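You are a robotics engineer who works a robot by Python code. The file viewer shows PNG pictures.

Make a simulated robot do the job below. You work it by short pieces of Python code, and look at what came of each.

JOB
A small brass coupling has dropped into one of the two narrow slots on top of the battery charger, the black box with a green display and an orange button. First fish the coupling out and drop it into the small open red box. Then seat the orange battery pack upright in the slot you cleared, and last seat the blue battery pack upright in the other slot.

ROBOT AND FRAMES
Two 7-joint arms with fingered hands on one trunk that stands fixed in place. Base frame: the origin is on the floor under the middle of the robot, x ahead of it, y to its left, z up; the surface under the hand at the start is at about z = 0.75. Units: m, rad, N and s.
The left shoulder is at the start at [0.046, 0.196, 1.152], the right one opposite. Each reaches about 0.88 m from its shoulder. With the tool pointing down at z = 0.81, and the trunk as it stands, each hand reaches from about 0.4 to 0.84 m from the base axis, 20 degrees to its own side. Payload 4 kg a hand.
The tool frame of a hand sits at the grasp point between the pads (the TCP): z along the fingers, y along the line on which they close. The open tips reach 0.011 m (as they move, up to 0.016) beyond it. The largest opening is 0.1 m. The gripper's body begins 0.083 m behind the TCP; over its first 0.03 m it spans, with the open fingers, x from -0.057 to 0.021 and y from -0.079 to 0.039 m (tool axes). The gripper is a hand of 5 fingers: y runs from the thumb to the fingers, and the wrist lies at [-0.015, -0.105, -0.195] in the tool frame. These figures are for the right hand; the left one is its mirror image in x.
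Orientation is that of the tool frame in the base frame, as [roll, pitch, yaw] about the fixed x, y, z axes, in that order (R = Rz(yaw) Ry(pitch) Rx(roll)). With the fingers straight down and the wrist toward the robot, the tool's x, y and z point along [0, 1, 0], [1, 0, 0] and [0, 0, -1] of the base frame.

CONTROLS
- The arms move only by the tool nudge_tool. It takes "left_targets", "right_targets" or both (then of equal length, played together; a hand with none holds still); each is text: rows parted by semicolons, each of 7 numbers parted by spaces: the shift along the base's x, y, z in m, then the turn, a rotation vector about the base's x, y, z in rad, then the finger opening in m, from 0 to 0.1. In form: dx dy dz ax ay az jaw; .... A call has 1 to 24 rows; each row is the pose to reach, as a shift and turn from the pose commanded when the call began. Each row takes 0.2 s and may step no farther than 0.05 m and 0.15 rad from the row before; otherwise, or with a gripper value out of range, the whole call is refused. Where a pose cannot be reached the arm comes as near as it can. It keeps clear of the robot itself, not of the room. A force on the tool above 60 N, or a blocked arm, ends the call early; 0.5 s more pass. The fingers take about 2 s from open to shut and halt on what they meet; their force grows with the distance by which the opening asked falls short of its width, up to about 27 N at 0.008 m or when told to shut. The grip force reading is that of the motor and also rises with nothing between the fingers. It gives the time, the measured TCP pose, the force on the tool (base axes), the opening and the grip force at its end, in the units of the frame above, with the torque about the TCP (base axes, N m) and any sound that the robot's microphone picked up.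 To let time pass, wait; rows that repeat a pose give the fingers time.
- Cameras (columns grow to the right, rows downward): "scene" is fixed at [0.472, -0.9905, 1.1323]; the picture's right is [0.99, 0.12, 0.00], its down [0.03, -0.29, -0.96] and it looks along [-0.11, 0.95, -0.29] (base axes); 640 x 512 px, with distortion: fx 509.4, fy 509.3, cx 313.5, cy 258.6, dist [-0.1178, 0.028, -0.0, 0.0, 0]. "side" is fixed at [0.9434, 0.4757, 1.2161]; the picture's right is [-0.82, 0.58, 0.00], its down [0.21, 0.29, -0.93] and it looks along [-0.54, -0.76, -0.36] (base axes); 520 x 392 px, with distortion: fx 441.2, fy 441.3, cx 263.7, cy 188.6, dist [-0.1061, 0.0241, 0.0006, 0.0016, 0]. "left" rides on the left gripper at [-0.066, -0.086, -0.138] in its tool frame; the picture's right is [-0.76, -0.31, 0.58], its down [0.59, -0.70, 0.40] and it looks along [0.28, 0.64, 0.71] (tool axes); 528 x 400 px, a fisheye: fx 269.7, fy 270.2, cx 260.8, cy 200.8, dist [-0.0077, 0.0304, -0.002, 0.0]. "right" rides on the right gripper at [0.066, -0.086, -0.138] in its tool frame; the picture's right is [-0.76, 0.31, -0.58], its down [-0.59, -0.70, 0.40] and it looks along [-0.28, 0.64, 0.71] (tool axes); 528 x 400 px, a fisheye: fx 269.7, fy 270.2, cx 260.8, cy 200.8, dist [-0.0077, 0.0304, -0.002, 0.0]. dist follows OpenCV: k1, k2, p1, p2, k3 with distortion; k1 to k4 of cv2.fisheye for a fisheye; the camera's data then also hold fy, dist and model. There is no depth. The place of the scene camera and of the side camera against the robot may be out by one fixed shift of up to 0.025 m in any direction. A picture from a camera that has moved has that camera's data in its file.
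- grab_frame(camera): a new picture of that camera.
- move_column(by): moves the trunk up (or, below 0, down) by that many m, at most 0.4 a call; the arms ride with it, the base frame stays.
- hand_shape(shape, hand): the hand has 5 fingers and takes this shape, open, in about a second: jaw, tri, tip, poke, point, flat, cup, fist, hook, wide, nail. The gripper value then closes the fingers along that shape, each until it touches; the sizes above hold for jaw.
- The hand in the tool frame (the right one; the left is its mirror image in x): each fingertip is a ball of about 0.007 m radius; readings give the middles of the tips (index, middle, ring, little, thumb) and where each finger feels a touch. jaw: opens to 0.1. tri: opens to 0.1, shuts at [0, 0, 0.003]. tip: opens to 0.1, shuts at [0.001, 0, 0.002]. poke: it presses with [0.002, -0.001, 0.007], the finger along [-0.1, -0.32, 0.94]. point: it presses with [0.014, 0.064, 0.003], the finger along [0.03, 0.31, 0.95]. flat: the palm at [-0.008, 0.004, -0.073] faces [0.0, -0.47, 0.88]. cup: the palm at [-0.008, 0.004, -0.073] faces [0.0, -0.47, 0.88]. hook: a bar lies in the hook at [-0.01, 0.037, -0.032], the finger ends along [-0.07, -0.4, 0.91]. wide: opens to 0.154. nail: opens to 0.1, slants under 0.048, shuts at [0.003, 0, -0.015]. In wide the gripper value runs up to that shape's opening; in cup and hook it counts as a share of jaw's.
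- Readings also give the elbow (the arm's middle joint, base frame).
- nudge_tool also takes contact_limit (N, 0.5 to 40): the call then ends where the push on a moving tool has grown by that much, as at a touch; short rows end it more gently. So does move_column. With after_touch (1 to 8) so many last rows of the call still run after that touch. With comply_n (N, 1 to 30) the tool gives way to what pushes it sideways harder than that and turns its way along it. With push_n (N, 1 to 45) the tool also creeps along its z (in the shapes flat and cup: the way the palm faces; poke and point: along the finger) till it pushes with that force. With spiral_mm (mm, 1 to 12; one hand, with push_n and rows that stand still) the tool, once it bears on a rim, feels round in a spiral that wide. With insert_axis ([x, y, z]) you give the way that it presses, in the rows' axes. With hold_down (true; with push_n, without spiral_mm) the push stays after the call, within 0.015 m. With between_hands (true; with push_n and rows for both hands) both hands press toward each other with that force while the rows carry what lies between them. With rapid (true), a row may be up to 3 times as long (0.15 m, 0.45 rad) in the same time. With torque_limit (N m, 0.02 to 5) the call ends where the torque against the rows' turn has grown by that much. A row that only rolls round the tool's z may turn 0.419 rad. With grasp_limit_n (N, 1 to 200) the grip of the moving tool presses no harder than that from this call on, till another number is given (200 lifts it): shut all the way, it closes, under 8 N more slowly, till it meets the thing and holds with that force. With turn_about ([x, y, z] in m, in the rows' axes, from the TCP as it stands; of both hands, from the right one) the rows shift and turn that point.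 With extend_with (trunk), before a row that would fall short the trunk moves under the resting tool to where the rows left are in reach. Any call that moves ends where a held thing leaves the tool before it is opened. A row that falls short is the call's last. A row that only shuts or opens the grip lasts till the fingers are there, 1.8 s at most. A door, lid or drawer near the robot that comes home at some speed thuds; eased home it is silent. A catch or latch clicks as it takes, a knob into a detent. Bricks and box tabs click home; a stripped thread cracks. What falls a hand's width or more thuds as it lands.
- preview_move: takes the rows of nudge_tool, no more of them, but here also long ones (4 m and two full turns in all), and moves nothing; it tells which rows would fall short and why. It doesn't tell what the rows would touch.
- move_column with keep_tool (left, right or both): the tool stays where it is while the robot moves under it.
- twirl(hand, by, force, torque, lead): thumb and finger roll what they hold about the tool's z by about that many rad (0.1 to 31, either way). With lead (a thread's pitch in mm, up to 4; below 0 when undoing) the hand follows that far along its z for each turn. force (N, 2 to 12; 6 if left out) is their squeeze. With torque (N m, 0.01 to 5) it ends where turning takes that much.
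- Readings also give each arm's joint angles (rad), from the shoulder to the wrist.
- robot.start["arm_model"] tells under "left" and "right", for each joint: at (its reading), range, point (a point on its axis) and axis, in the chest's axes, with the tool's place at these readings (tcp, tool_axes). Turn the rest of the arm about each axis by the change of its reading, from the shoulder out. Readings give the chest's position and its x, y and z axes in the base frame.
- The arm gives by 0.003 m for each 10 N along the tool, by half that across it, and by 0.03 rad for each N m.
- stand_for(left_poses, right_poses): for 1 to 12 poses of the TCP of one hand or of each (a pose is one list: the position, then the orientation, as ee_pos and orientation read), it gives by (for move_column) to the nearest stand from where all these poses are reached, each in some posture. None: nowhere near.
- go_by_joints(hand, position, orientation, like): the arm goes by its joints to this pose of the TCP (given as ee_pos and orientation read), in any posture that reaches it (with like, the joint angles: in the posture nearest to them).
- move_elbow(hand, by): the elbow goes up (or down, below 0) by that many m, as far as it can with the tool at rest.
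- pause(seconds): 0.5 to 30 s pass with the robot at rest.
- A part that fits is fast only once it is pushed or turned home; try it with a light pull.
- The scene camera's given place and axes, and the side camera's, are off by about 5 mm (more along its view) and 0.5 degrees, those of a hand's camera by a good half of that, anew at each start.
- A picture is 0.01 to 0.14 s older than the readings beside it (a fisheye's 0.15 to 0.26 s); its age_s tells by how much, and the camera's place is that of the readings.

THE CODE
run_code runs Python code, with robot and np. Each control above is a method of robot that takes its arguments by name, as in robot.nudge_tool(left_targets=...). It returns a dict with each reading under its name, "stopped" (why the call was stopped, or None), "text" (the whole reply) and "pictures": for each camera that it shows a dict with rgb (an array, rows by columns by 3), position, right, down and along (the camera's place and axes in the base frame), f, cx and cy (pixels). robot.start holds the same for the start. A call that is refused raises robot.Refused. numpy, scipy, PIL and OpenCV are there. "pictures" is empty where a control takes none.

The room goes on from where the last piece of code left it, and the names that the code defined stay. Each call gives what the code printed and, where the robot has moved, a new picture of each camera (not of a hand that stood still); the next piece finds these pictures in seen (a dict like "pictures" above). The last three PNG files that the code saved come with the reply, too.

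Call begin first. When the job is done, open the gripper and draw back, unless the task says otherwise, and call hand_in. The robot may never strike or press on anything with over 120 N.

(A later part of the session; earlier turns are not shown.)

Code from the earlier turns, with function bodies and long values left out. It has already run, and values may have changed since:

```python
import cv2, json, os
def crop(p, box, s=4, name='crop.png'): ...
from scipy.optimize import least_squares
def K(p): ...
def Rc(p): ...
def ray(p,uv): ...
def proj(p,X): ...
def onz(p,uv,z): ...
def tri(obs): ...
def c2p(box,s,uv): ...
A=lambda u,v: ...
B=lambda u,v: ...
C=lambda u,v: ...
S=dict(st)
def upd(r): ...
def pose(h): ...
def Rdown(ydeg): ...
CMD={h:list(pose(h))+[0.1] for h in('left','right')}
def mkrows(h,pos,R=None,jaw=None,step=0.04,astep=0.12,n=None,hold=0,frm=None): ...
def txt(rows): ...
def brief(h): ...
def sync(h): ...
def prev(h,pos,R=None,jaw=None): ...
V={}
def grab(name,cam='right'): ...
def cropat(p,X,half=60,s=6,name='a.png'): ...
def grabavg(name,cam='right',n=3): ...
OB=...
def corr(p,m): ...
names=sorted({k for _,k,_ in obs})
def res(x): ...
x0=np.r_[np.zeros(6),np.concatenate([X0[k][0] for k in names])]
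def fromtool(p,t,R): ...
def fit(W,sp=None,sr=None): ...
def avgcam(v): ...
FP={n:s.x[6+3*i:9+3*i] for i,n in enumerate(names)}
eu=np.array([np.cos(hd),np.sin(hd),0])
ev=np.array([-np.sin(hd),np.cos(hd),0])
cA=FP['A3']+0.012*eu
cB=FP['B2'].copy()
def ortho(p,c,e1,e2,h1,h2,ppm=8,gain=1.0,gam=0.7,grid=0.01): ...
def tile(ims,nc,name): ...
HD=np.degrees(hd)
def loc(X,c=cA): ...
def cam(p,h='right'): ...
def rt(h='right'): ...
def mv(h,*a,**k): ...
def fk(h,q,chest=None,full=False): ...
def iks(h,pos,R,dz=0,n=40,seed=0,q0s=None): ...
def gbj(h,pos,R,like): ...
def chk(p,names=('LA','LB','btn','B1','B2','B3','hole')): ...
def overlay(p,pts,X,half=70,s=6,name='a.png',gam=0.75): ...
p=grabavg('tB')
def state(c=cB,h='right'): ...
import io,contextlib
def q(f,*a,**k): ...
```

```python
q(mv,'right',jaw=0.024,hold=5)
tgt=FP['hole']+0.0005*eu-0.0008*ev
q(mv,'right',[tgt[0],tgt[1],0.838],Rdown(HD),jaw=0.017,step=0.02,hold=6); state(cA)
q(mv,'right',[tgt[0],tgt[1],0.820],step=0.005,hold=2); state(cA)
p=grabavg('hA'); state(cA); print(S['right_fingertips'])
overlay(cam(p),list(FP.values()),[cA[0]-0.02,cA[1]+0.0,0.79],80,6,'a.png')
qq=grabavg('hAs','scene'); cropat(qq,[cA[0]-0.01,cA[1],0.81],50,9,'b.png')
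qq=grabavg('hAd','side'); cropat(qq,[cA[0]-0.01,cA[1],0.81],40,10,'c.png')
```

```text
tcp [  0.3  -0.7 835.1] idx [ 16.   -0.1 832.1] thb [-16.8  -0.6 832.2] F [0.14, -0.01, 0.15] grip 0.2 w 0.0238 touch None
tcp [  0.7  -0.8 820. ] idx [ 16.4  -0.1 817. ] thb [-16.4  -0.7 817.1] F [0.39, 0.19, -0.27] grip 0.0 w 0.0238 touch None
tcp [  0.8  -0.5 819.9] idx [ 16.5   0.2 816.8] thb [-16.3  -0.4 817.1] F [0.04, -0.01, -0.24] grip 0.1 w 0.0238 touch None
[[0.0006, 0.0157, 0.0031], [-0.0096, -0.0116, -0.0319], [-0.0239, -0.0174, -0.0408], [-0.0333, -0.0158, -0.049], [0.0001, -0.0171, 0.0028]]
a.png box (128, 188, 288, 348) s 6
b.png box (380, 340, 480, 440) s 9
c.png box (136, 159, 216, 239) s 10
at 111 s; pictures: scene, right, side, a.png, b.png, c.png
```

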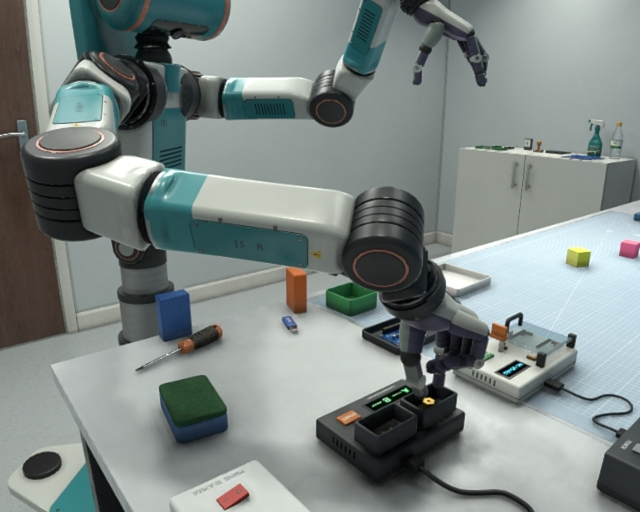

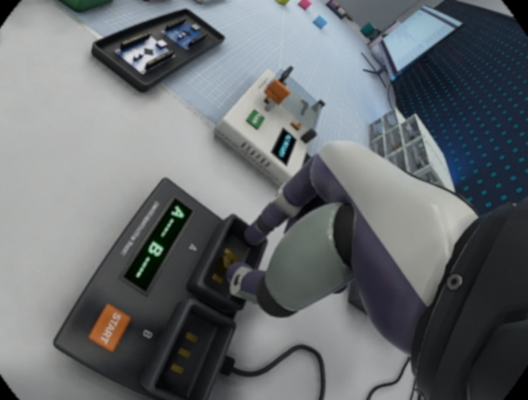

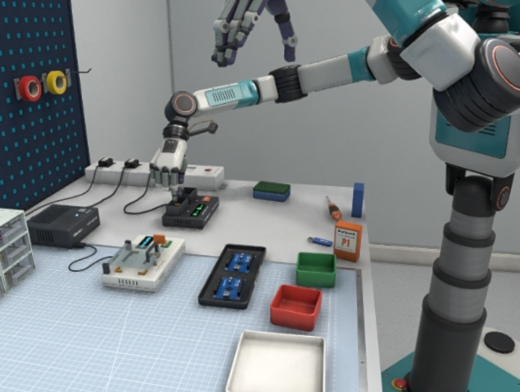

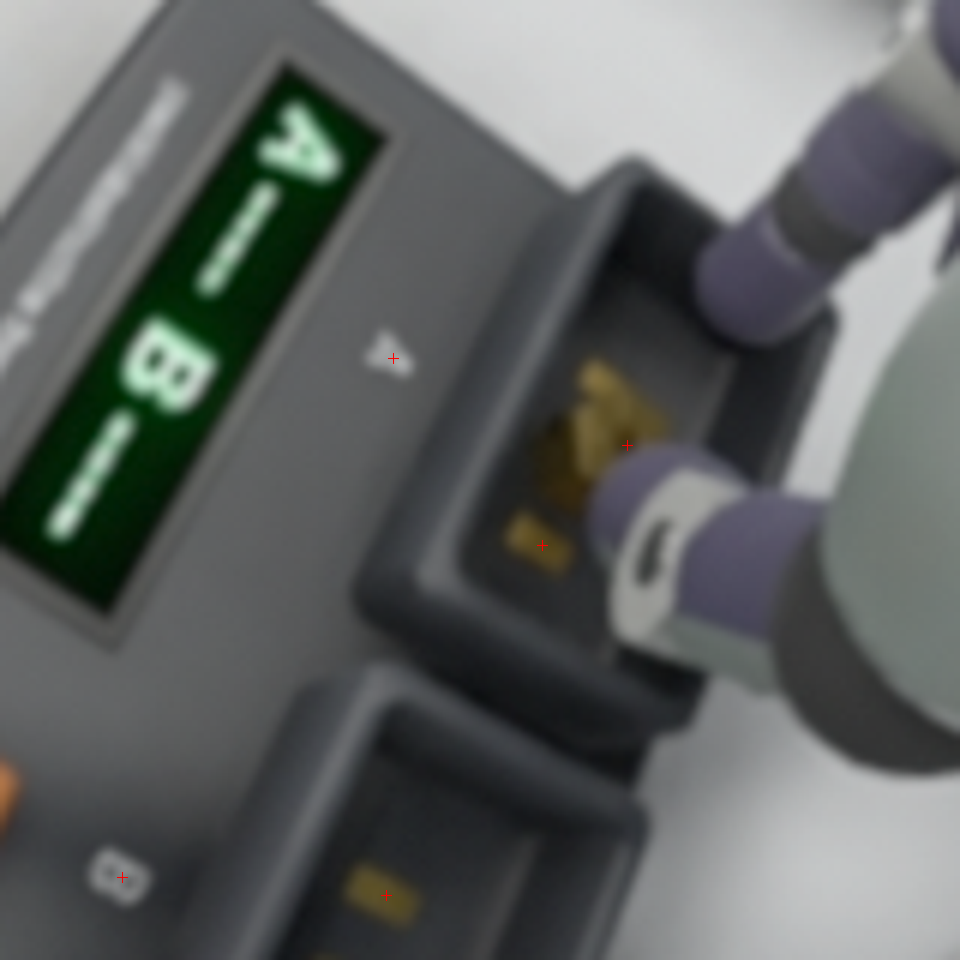

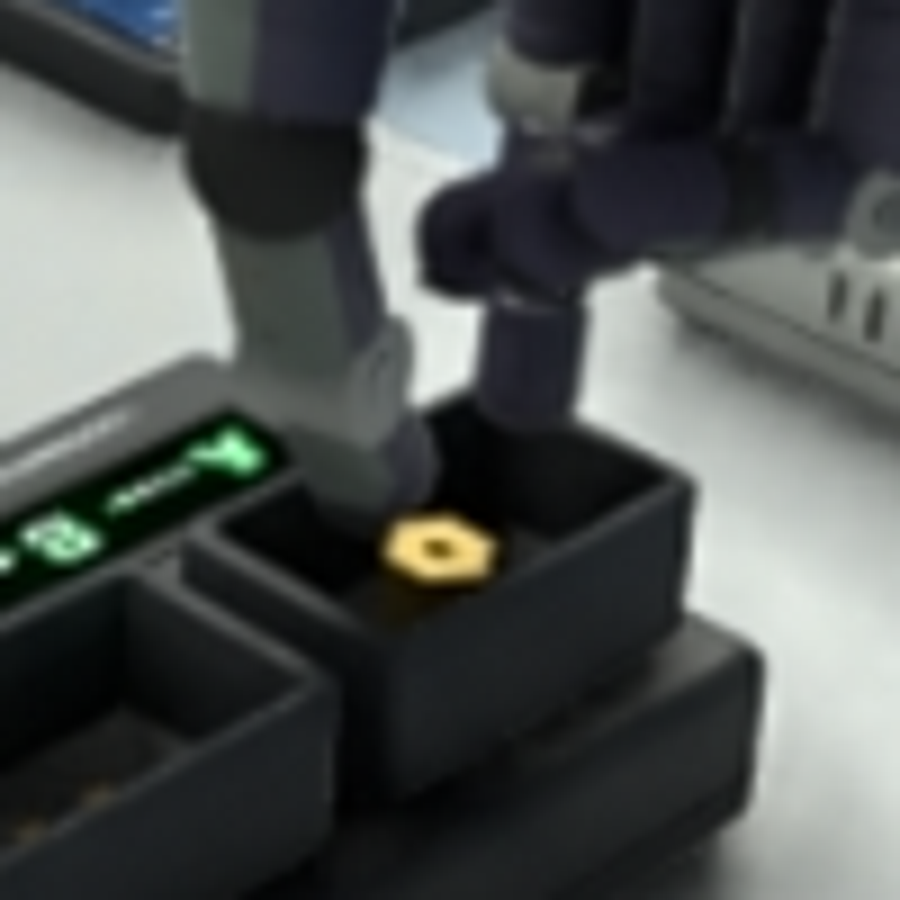

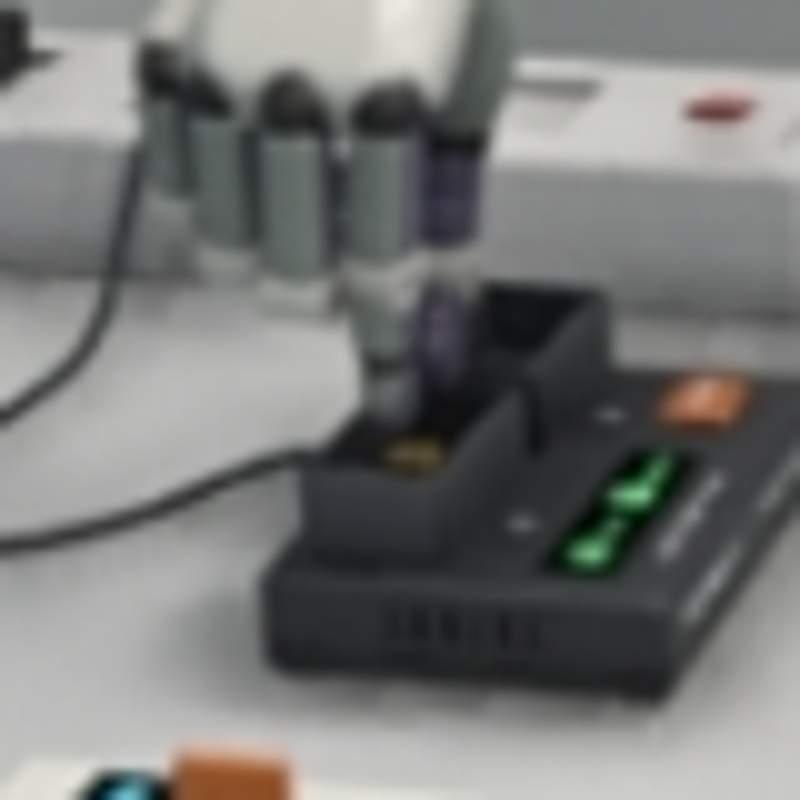

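```python
tgt=FP['hole']+0.001*eu-0.0006*ev
for z in (0.810,0.805,0.802,0.7995,0.7975):
    r=q(mv,'right',[tgt[0],tgt[1],z],step=0.002,hold=2,contact_limit=2.5)
    tl=state(cA)
    if r['stopped'] or tl: break
p=grabavg('gA'); state(cA)
overlay(cam(p),[FP['LA'],FP['LB']],[cA[0],cA[1],0.79],60,8,'a.png')
qq=grabavg('gAs','scene'); cropat(qq,[cA[0]-0.01,cA[1],0.81],50,9,'b.png')
```

```text
tcp [  0.9   0.2 809.8] idx [ 16.6   0.8 806.8] thb [-16.2   0.2 806.9] F [0.19, -0.04, 0.02] grip 0.1 w 0.0238 touch None
tcp [  1.5   0.4 802.6] idx [ 17.2   1.  799.6] thb [-13.9  -0.2 799.8] F [0.1, 0.02, -0.29] grip 0.1 w 0.0235 touch None
tcp [  1.4  -0.3 800.3] idx [ 17.2   0.3 797.3] thb [-14.   -0.8 797.5] F [0.29, -0.12, -0.04] grip 0.0 w 0.0235 touch None
tcp [  2.9  -0.1 800. ] idx [ 18.6   0.6 797. ] thb [-12.5  -0.6 797.2] F [0.02, -0.05, -0.13] grip 0.1 w 0.0235 touch None
tcp [  1.   -1.1 798.9] idx [ 16.7  -0.5 795.8] thb [-14.4  -1.6 796.2] F [0.79, 0.81, 1.24] grip 0.1 w 0.0226 touch [(4, [-28.8, -1.4, 804.2])]
tcp [  1.1  -1.2 798.8] idx [ 16.8  -0.6 795.7] thb [-15.3  -1.8 796.6] F [0.8, 1.4, 0.78] grip 0.1 w 0.0241 touch [(4, [-29.6, -0.4, 804.6])]
a.png box (185, 194, 305, 314) s 8
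b.png box (380, 340, 480, 440) s 9
at 124 s; pictures: scene, right, side, a.png, b.png
```

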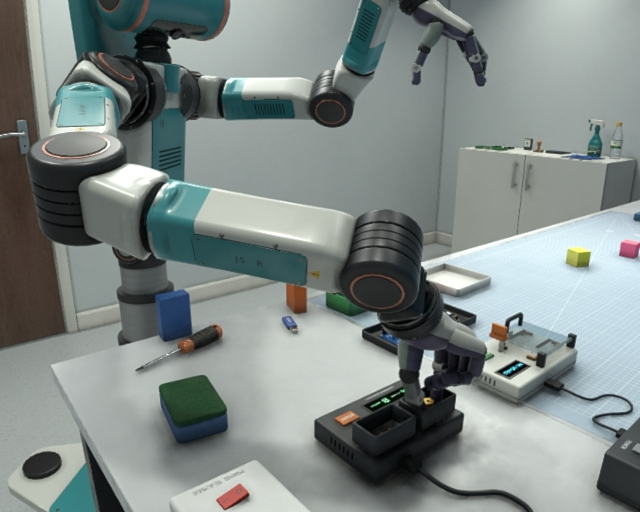

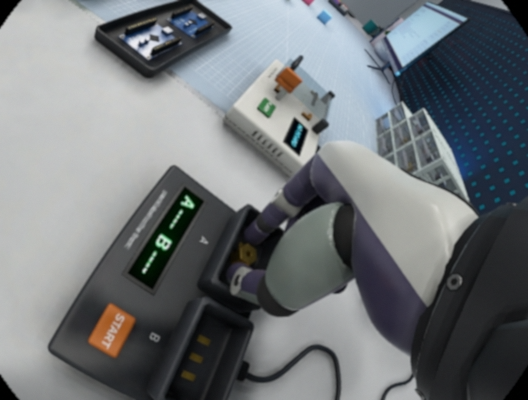

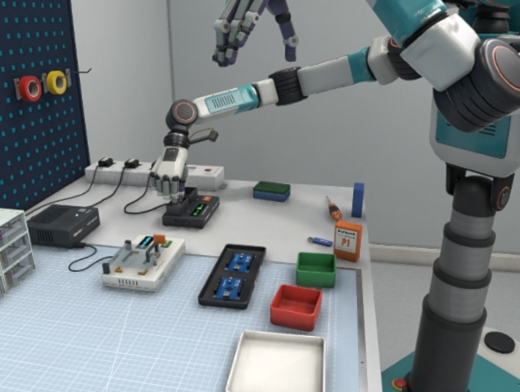

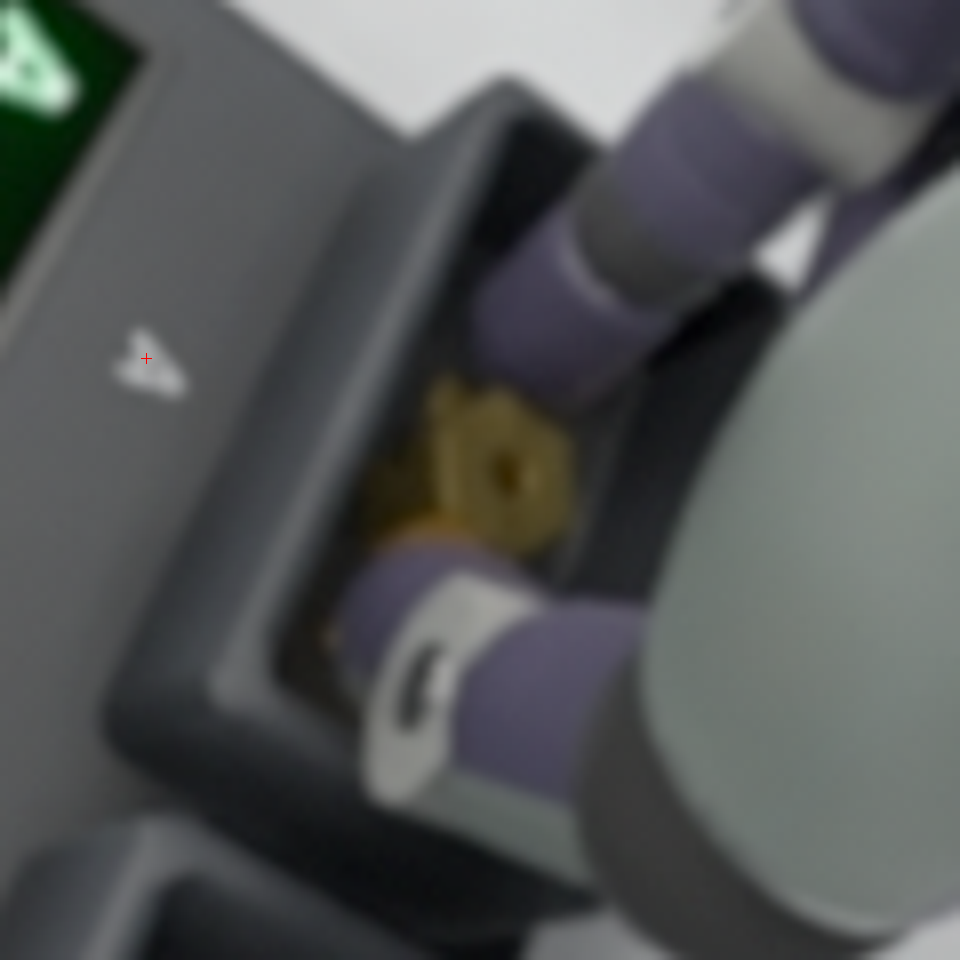

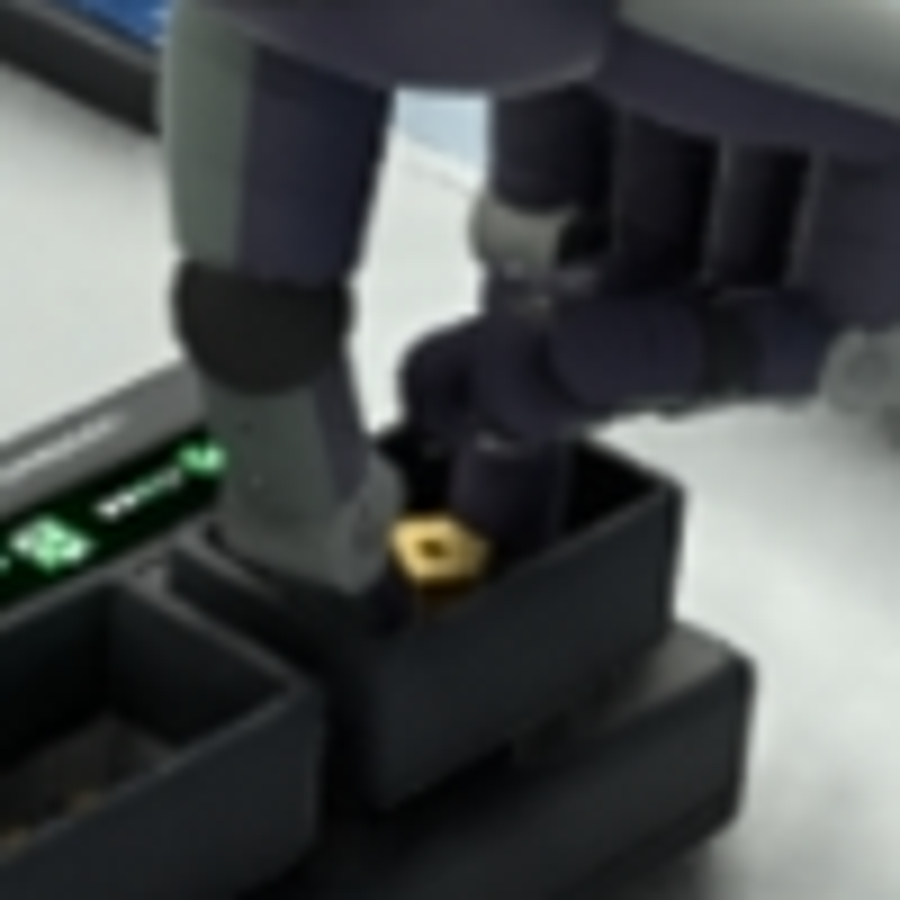

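```python
q(mv,'right',CMD['right'][0]+0.0003*eu+0.0005*ev,jaw=0.0135,hold=5,grasp_limit_n=6); state(cA); print(S['right_fingertips'],loc(CMD['right'][0]))
r=q(mv,'right',CMD['right'][0]+[0,0,-0.0015],step=0.001,hold=3,contact_limit=2.5); state(cA)
p=grabavg('gA'); state(cA)
overlay(cam(p),[FP['LA'],FP['LB']],[cA[0],cA[1],0.79],60,8,'a.png')
qq=grabavg('gAs','scene'); cropat(qq,[cA[0]-0.01,cA[1],0.81],50,9,'b.png')
```

```text
stopped: stopped in row 3 (right hand): the held thing left the tool; the commanded pose is now the
tcp [  3.6   1.3 797.4] idx [ 19.3   1.9 794.4] thb [-10.5   1.  794.3] F [-0.12, 0.19, -0.23] grip 0.1 w 0.0162 touch [(0, [20.5, -3.5, 795.4])]
[[0.0006, 0.0157, 0.0031], [-0.0087, -0.0122, -0.0338], [-0.0243, -0.017, -0.0399], [-0.0333, -0.0158, -0.049], [-0.0003, -0.0141, 0.0031]] [0.0036 0.0013 0.7974]
stopped: stopped in row 5 (right hand): the force on the tool changed by as much as was asked; the 
tcp [  4.3   1.6 796.1] idx [ 16.8   2.4 793.6] thb [-10.4   1.6 792.8] F [-0.74, 0.31, 1.94] grip 0.1 w 0.0128 touch [(0, [26.3, 3.1, 805.1]), (4, [-12.9, 3.8, 783.5])]
tcp [  3.9   1.4 796.1] idx [ 16.4   2.2 793.6] thb [-10.8   1.4 792.8] F [-0.92, -0.14, 1.49] grip 0.1 w 0.0128 touch [(0, [25.7, 2.8, 805.5]), (4, [-12.5, 5.2, 784.2])]
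a.png box (188, 198, 308, 318) s 8
b.png box (380, 340, 480, 440) s 9
at 128 s; pictures: scene, right, side, a.png, b.png
```

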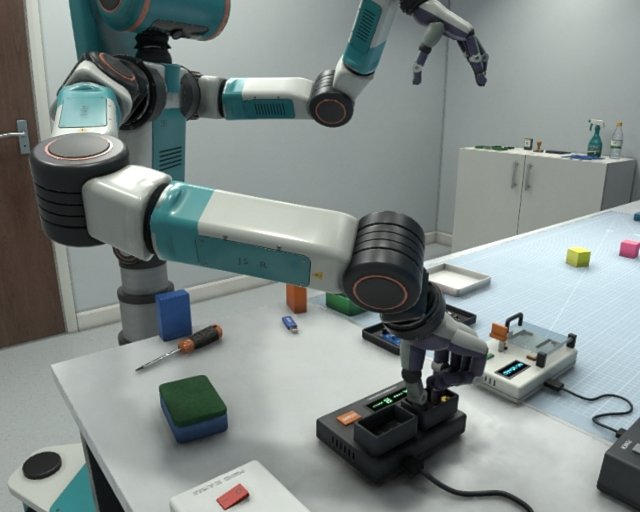

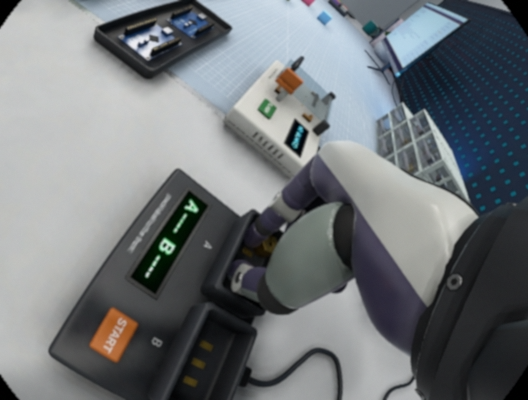

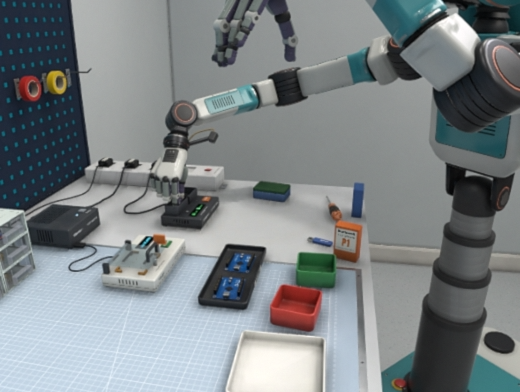

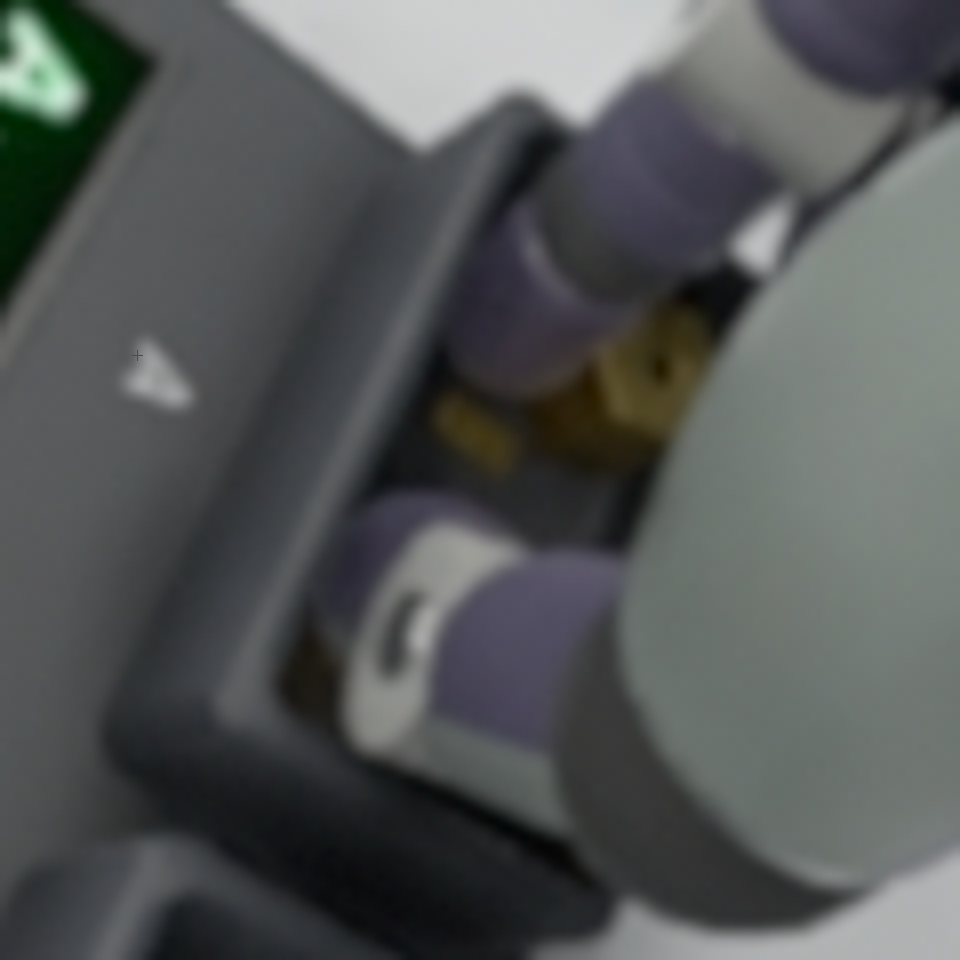

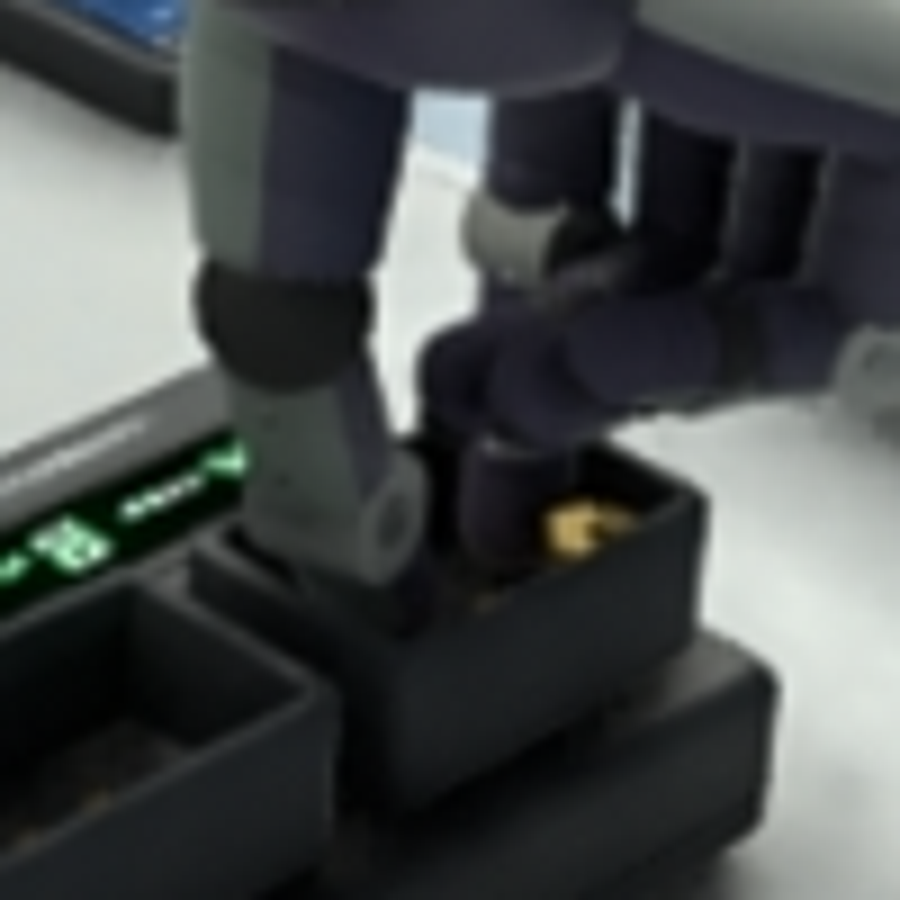

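```python
q(mv,'right',CMD['right'][0]+[0,0,0.003]-0.001*eu,hold=1); state(cA)
q(mv,'right',CMD['right'][0]+[0,0,0.03],step=0.004,hold=1); state(cA)
q(mv,'right',CMD['right'][0]+[0,0,0.03],step=0.015); 
q(mv,'right',[0.615,-0.445,0.865],Rdown(HD),hold=2)
p=grabavg('w1'); overlay(cam(p),list(FP.values()),[0.53,-0.47,0.79],95,5,'a.png')
qq=grabavg('w1s','scene'); cropat(qq,[cA[0]-0.02,cA[1]-0.01,0.80],50,9,'b.png')
q(mv,'right',[0.60,-0.49,0.86],Rdown(5),hold=2)
p=grabavg('w2'); overlay(cam(p),list(FP.values()),[0.53,-0.47,0.79],95,5,'c.png')
```

```text
tcp [  3.5   1.5 800.2] idx [ 19.2   2.4 797.2] thb [-11.2   1.6 796.9] F [-1.2, -0.3, 0.0] grip 0.0 w 0.0152 touch [(0, [25.6, 1.5, 803.4])]
tcp [  5.   -0.3 829. ] idx [ 19.2   0.4 826.2] thb [ -9.6  -0.3 825.7] F [-0.6, 1.0, -0.4] grip 0.1 w 0.0136 touch None
a.png box (21, 230, 211, 420) s 5
b.png box (372, 351, 472, 451) s 9
c.png box (49, 231, 239, 421) s 5
at 136 s; pictures: scene, right, side, a.png, b.png, c.png
```

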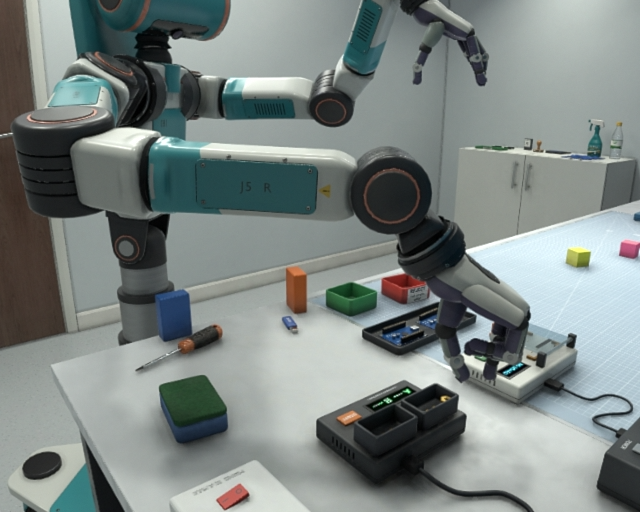

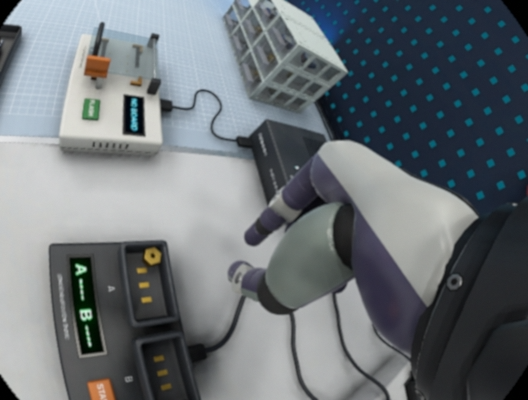

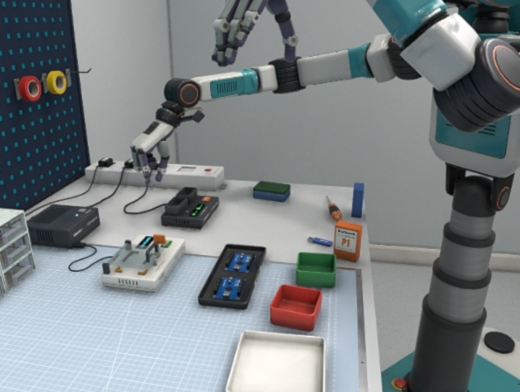

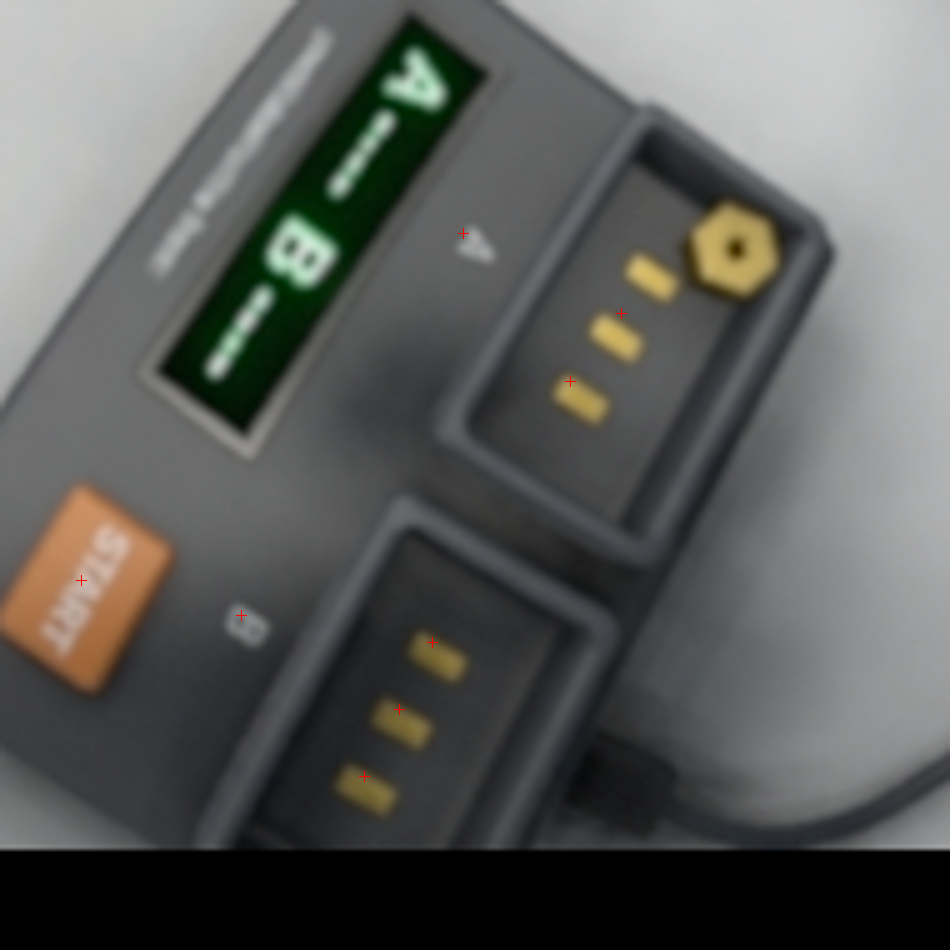

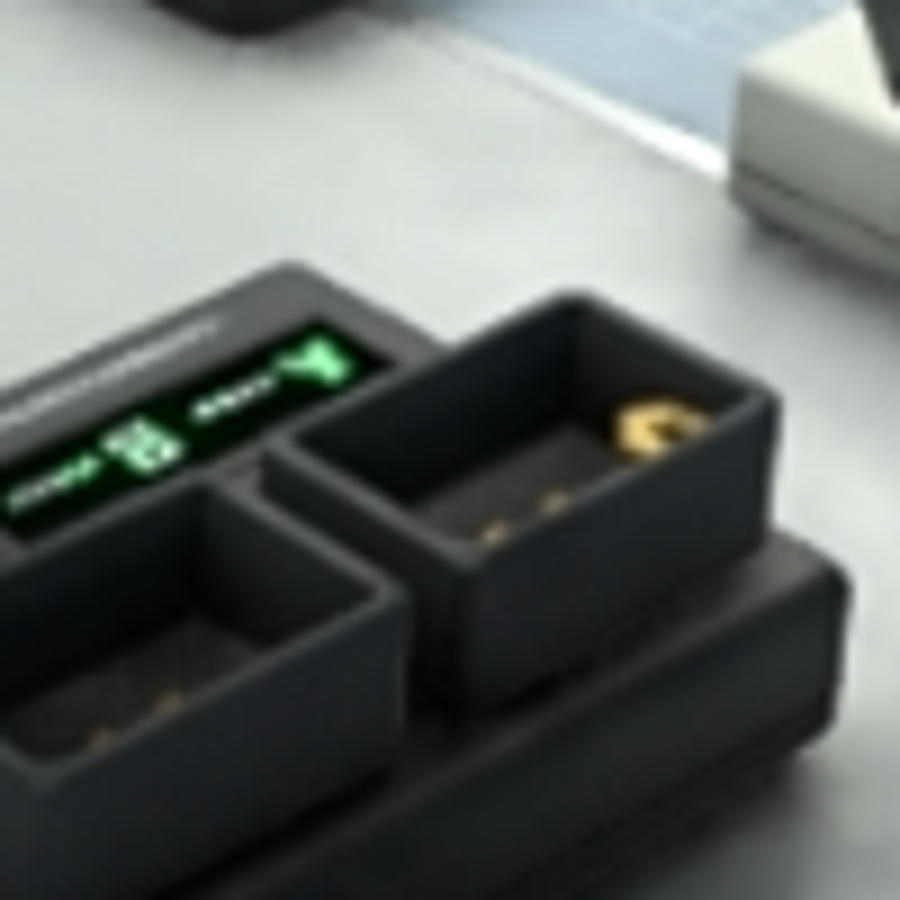

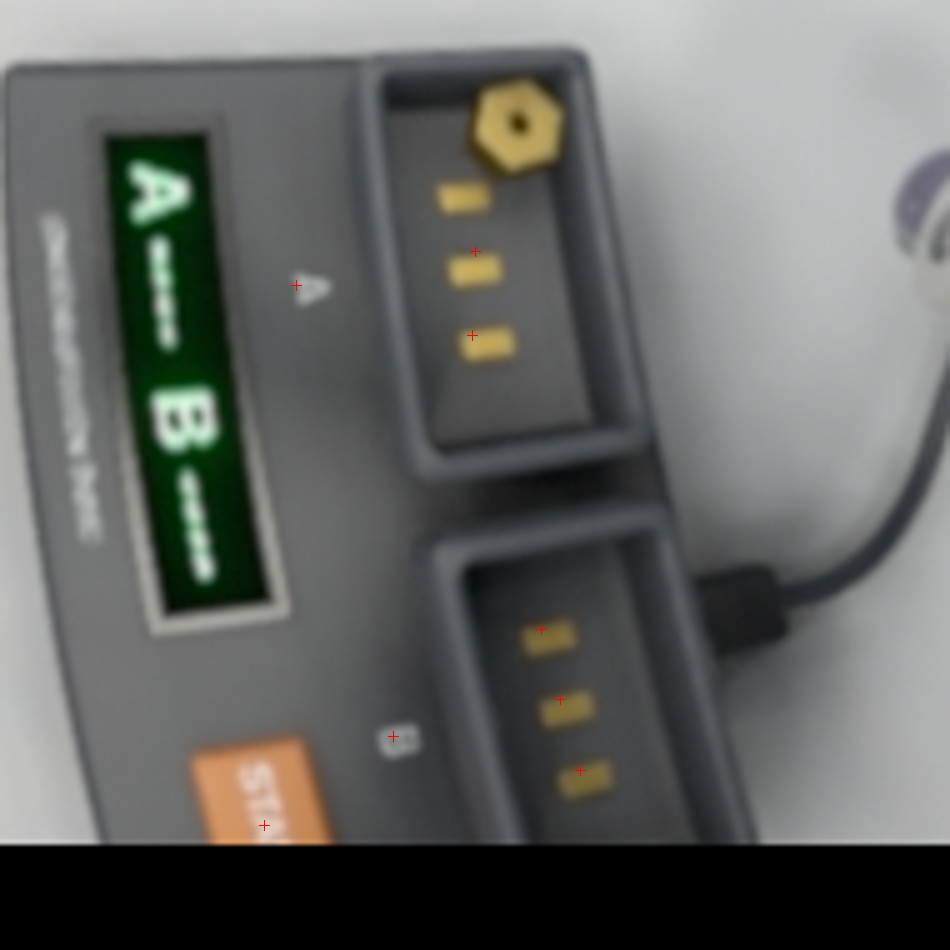

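```python
OB2=dict(OB)
OB2['hB2']=((127,159),6,dict(hole=(786,215),A3=(713,304),B1=(592,564),B2=(557,638),B3=(520,716),LA=(592,154),LB=(379,532),btn=(197,480)))
OB2['tB']=((148,145),6,dict(hole=(786,210),LA=(574,146),LB=(355,550),btn=(153,490)))
OB2['hA']=((128,188),6,dict(A3=(539,542),B1=(382,895),LA=(391,355),LB=(119,876)))
obs=[(v,k,np.array(c2p(b,s,uv))) for v,(b,s,d) in OB2.items() for k,uv in d.items()]
vs=list(OB2); W={v:avgcam(v) for v in vs}; W['v1']=V['v1']
nN=len(names)
def res(x):
    m=x[:6]; P=x[6:6+3*nN].reshape(-1,3); E=x[6+3*nN:].reshape(-1,6)
    cs={v:corr(W[v],m+E[i]) for i,v in enumerate(vs)}
    r=[(proj(cs[v],P[names.index(k)])[0]-uv)/0.25 for v,k,uv in obs]
    zc=[(P[names.index(k)][2]-0.7836)/0.0007 for k in('A3','B1','B2','B3')]
    return np.r_[np.concatenate(r),m[:3]/0.004,m[3:]/0.006,(E/np.r_[[0.0006]*3,[0.002]*3]).ravel(),zc]
s=least_squares(res,np.r_[x0,np.zeros(6*len(vs))],x_scale=0.001)
MR=s.x[:6]; FP={n:s.x[6+3*i:9+3*i] for i,n in enumerate(names)}
print('rms',np.sqrt(np.mean(s.fun[:2*len(obs)]**2))*0.25,s.cost,MR); print(FP)
E=s.x[6+3*nN:].reshape(-1,6); CW={v:corr(W[v],MR+E[i]) for i,v in enumerate(vs)}
hd0=np.arctan2(*(FP['A3']-FP['B3'])[[1,0]]); eu0=np.array([np.cos(hd0),np.sin(hd0),0]); ev0=np.array([-np.sin(hd0),np.cos(hd0),0])
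cA0=FP['A3']+0.012*eu0; print(np.degrees(hd0),cA0,FP['B2'])
# charger model in its own frame (origin: middle of slot A)
CM={k:np.array([(X-cA0)@eu0,(X-cA0)@ev0,X[2]]) for k,X in FP.items()}
zf=np.mean([CM[k][2] for k in('A3','B1','B2','B3')]); ZC=CM['hole'][2]
for k in('A3','B1','B2','B3'): CM[k][2]=zf
CM['A2']=np.array([0,0,zf]); CM['A1']=np.array([0.012,0,zf]); print(CM)
p=V['prof_r']; t,R=p['tool']; print((proj(cam(p),t+R.apply(p['tips'][[0,4]]))-[200,170]+.5)*6,'seen (332,380) (225,630)')
tile([ortho(CW[v],[cA0[0],cA0[1],z],eu0,ev0,0.04,0.025,7,1.6) for v in('v3','v6','v7') for z in(0.8035,zf)],2,'a.png')
```

```text
rms 0.11796320733100783 23.75751228432932 [ 0.004  -0.0009 -0.0025 -0.0062  0.0065 -0.0005]
{'A3': array([ 0.5501, -0.4593,  0.7836]), 'B1': array([ 0.5163, -0.4934,  0.7838]), 'B2': array([ 0.5078, -0.5019,  0.7834]), 'B3': array([ 0.4993, -0.5105,  0.7835]), 'LA': array([ 0.5393, -0.4321,  0.7803]), 'LB': array([ 0.4887, -0.4829,  0.7805]), 'btn': array([ 0.4661, -0.473 ,  0.7818]), 'hole': array([ 0.5587, -0.4509,  0.796 ])}
45.187776854705405 [ 0.5586 -0.4508  0.7836] [ 0.5078 -0.5019  0.7834]
{'A3': array([-0.012 , -0.    ,  0.7836]), 'B1': array([-0.06  , -0.0001,  0.7836]), 'B2': array([-0.072 , -0.0001,  0.7836]), 'B3': array([-0.0842, -0.    ,  0.7836]), 'LA': array([-0.0003,  0.0268,  0.7803]), 'LB': array([-0.072 ,  0.0269,  0.7805]), 'btn': array([-0.0809,  0.05  ,  0.7818]), 'hole': array([ 0.    , -0.0002,  0.796 ]), 'A2': array([0.    , 0.    , 0.7836]), 'A1': array([0.012 , 0.    , 0.7836])}
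[[331.6985 388.1428]
 [231.7429 638.6272]] seen (332,380) (225,630)
at 136 s; pictures: a.png
```

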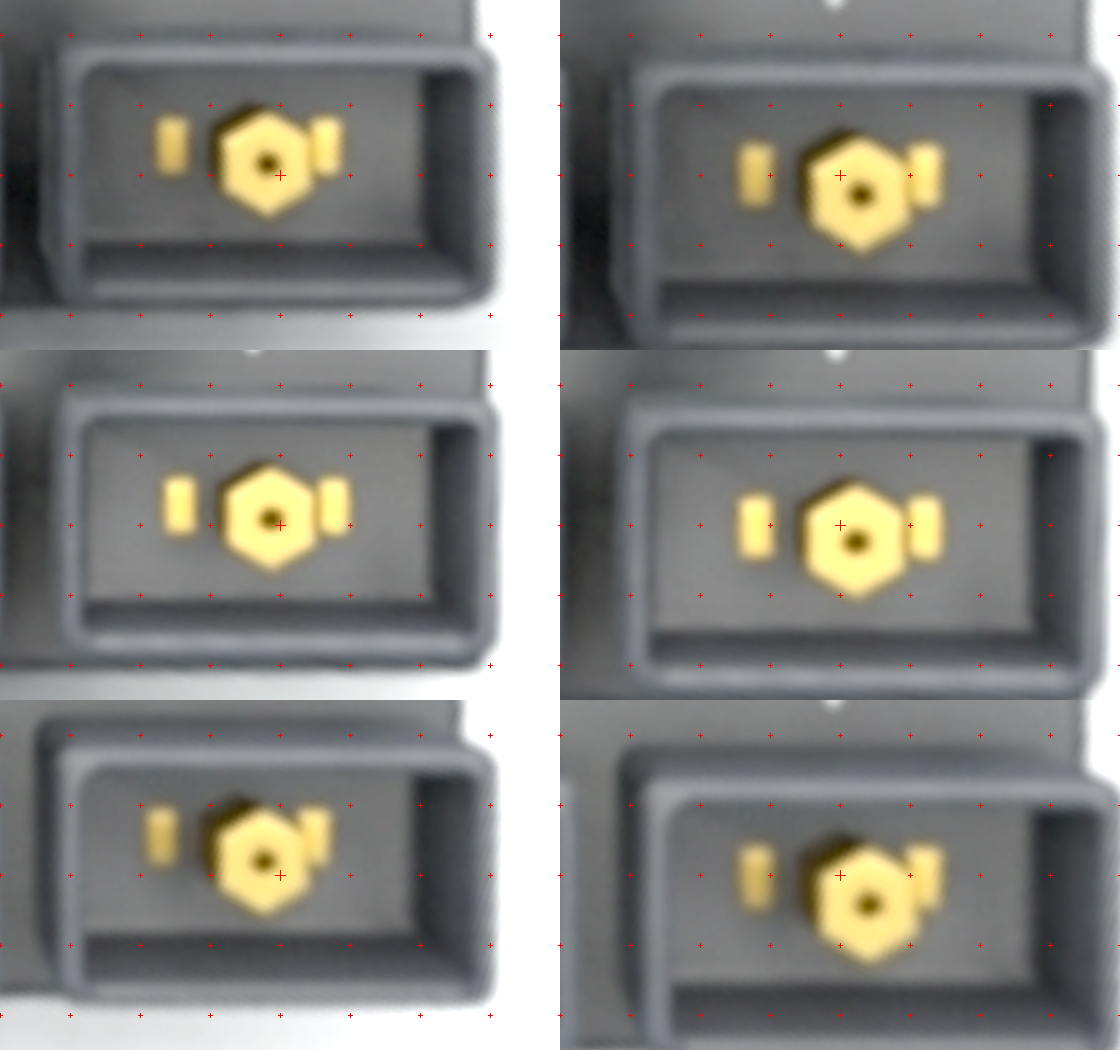

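```python
CH=np.array([cA0[0],cA0[1],hd0])   # charger pose: middle of slot A, heading
def ch2w(P,ch=None):
    ch=CH if ch is None else ch; P=np.atleast_2d(P); c,s_=np.cos(ch[2]),np.sin(ch[2])
    return np.c_[ch[0]+c*P[:,0]-s_*P[:,1],ch[1]+s_*P[:,0]+c*P[:,1],P[:,2]]
def setch(ch):
    global CH,cA,cB,eu,ev,HD
    CH=np.array(ch); eu=np.array([np.cos(CH[2]),np.sin(CH[2]),0]); ev=np.array([-np.sin(CH[2]),np.cos(CH[2]),0])
    cA=np.array([CH[0],CH[1],zf]); cB=cA-0.072*eu; HD=np.degrees(CH[2])
def loc(X,c=None):
    c=cA if c is None else c; d=np.array(X)-c; return np.array([d@eu,d@ev,np.array(X)[2]])
def patch(c,X,h1,h2,ppm=4):
    a=np.arange(-h1*1000*ppm,h1*1000*ppm+1)/1000/ppm; b=np.arange(-h2*1000*ppm,h2*1000*ppm+1)/1000/ppm
    G=np.array(X)+a[None,:,None]*eu+b[:,None,None]*ev
    u=proj(c,G.reshape(-1,3)).reshape(len(b),len(a),2).astype(np.float32)
    ok=u[...,0].min()>1 and u[...,1].min()>1 and u[...,0].max()<c['rgb'].shape[1]-2 and u[...,1].max()<c['rgb'].shape[0]-2
    return cv2.remap(c['rgb'].astype(np.float32),u[...,0],u[...,1],cv2.INTER_CUBIC),G,ok
def detect(c,k):
    X=ch2w(CM[k])[0]
    for it in range(3):
        h=(0.016,0.013) if k=='btn' else (0.0055,0.007) if k[0] in 'AB' else (0.007,0.007)
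        im,G,ok=patch(c,X,*h)
        if not ok: return None
        f=im[...,0]-im[...,2] if k[0]!='L' else im.mean(2)
        lo=np.percentile(f,30); hi=np.percentile(f,97); w=np.clip((f-lo)/(hi-lo)-0.35,0,0.3)
        X=(G*w[...,None]).sum((0,1))/w.sum()
    return X
def fitch(ps,keys,setit=True):
    A_=[];B_=[]
    for p,ks in zip(ps,keys):
        c=cam(p)
        for k in ks:
            X=detect(c,k)
            if X is not None: A_.append(CM[k]);B_.append(X)
    A_=np.array(A_);B_=np.array(B_)
    s=least_squares(lambda ch:(ch2w(A_,ch)-B_)[:,:2].ravel()*1000,CH,loss='soft_l1',f_scale=0.5)
    print('charger',s.x[:2],'hd %.2f'%np.degrees(s.x[2]),'n',len(A_),'res max %.2f'%np.abs(s.fun).max(),'moved from start mm',np.round((s.x[:2]-cA0[:2])*1000,1))
    if setit: setch(s.x)
    return s.x
def fithex(c,u0,v0):
    X=cA+u0*eu+v0*ev; X[2]=ZC
    im,G,ok=patch(c,X,0.011,0.011,5); f=im[...,0]-im[...,2]; hi=np.percentile(f,80); f=np.clip(f/hi,0,1)
    U=(G-cA)@eu*1000; Vv=(G-cA)@ev*1000
    def model(x):
        d=np.max([(U-x[0])*np.cos(x[2]+i*np.pi/3)+(Vv-x[1])*np.sin(x[2]+i*np.pi/3) for i in range(6)],0)
        r=np.hypot(U-x[0],Vv-x[1])
        return 1/(1+np.exp((d-7.0)/0.35))*(1-0.7/(1+np.exp((r-1.5)/0.35)))
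    best=min((least_squares(lambda x:(model(x)-f).ravel(),[u0*1000,v0*1000,a],loss='soft_l1',f_scale=0.2) for a in(-0.35,0,0.35)),key=lambda s:s.cost)
    x=best.x; ang=(np.degrees(x[2])+30)%60-30
    print('hex u,v mm',np.round(x[:2],1),'flat normal deg %.1f'%ang); return np.r_[x[:2]/1000,ang]
setch(CH)
ALL=['A1','A2','A3','B1','B2','B3','LA','LB','btn']
for n in('w1','w2'):
    fitch([V[n]],[ALL[1:]]); fitch([V[n]],[ALL[1:]]); fithex(cam(V[n]),0.02,-0.007)
fitch([V['w1'],V['w2']],[ALL[1:]]*2)
tile([ortho(cam(V[v]),[cA[0],cA[1],ZC],eu,ev,0.04,0.025,7,1.4) for v in('w1','w2')],2,'a.png')
r=upd(robot.hand_shape(shape='point',hand='right')); rt(); CMD['right'][2]=0.1
qq=grabavg('pt','scene'); cropat(qq,pose('right')[0]+[0,0,0.02],70,6,'b.png')
```

```text
charger [ 0.5599 -0.4539] hd 43.68 n 7 res max 0.50 moved from start mm [ 1.3 -3.1]
charger [ 0.5599 -0.4539] hd 43.67 n 7 res max 0.51 moved from start mm [ 1.3 -3.1]
hex u,v mm [20.8 -7.6] flat normal deg 11.6
charger [ 0.5593 -0.4535] hd 43.79 n 7 res max 0.31 moved from start mm [ 0.7 -2.8]
charger [ 0.5593 -0.4535] hd 43.79 n 7 res max 0.31 moved from start mm [ 0.7 -2.8]
hex u,v mm [20.6 -7.6] flat normal deg 11.5
charger [ 0.5596 -0.4537] hd 43.70 n 14 res max 0.68 moved from start mm [ 1.  -2.9]
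time_s: 137.3
right_ee_pos: [0.6008, -0.4907, 0.8606]
right_orientation: [-3.14, -0.006, 1.663]
right_ft_force: [-0.5, 0.7, 0.1]
right_moment: [0.0, 0.04, 0.06]
right_width: 0.0
right_finger_force: 0.2
right_shape: point
right_fingertips: [[0.0145, 0.0656, -0.0048], [-0.009, -0.0193, -0.0419], [-0.0236, -0.0213, -0.0438], [-0.0363, -0.0172, -0.0455], [0.0174, 0.033, -0.0239]]
right_joint angles: [1.04, 1.187, -0.984, 1.306, 1.388, -0.878, -0.044]
right_elbow: [0.1796, -0.5062, 1.0787]
b.png box (418, 284, 558, 424) s 6
at 138 s; pictures: scene, right, side, a.png, b.png
```

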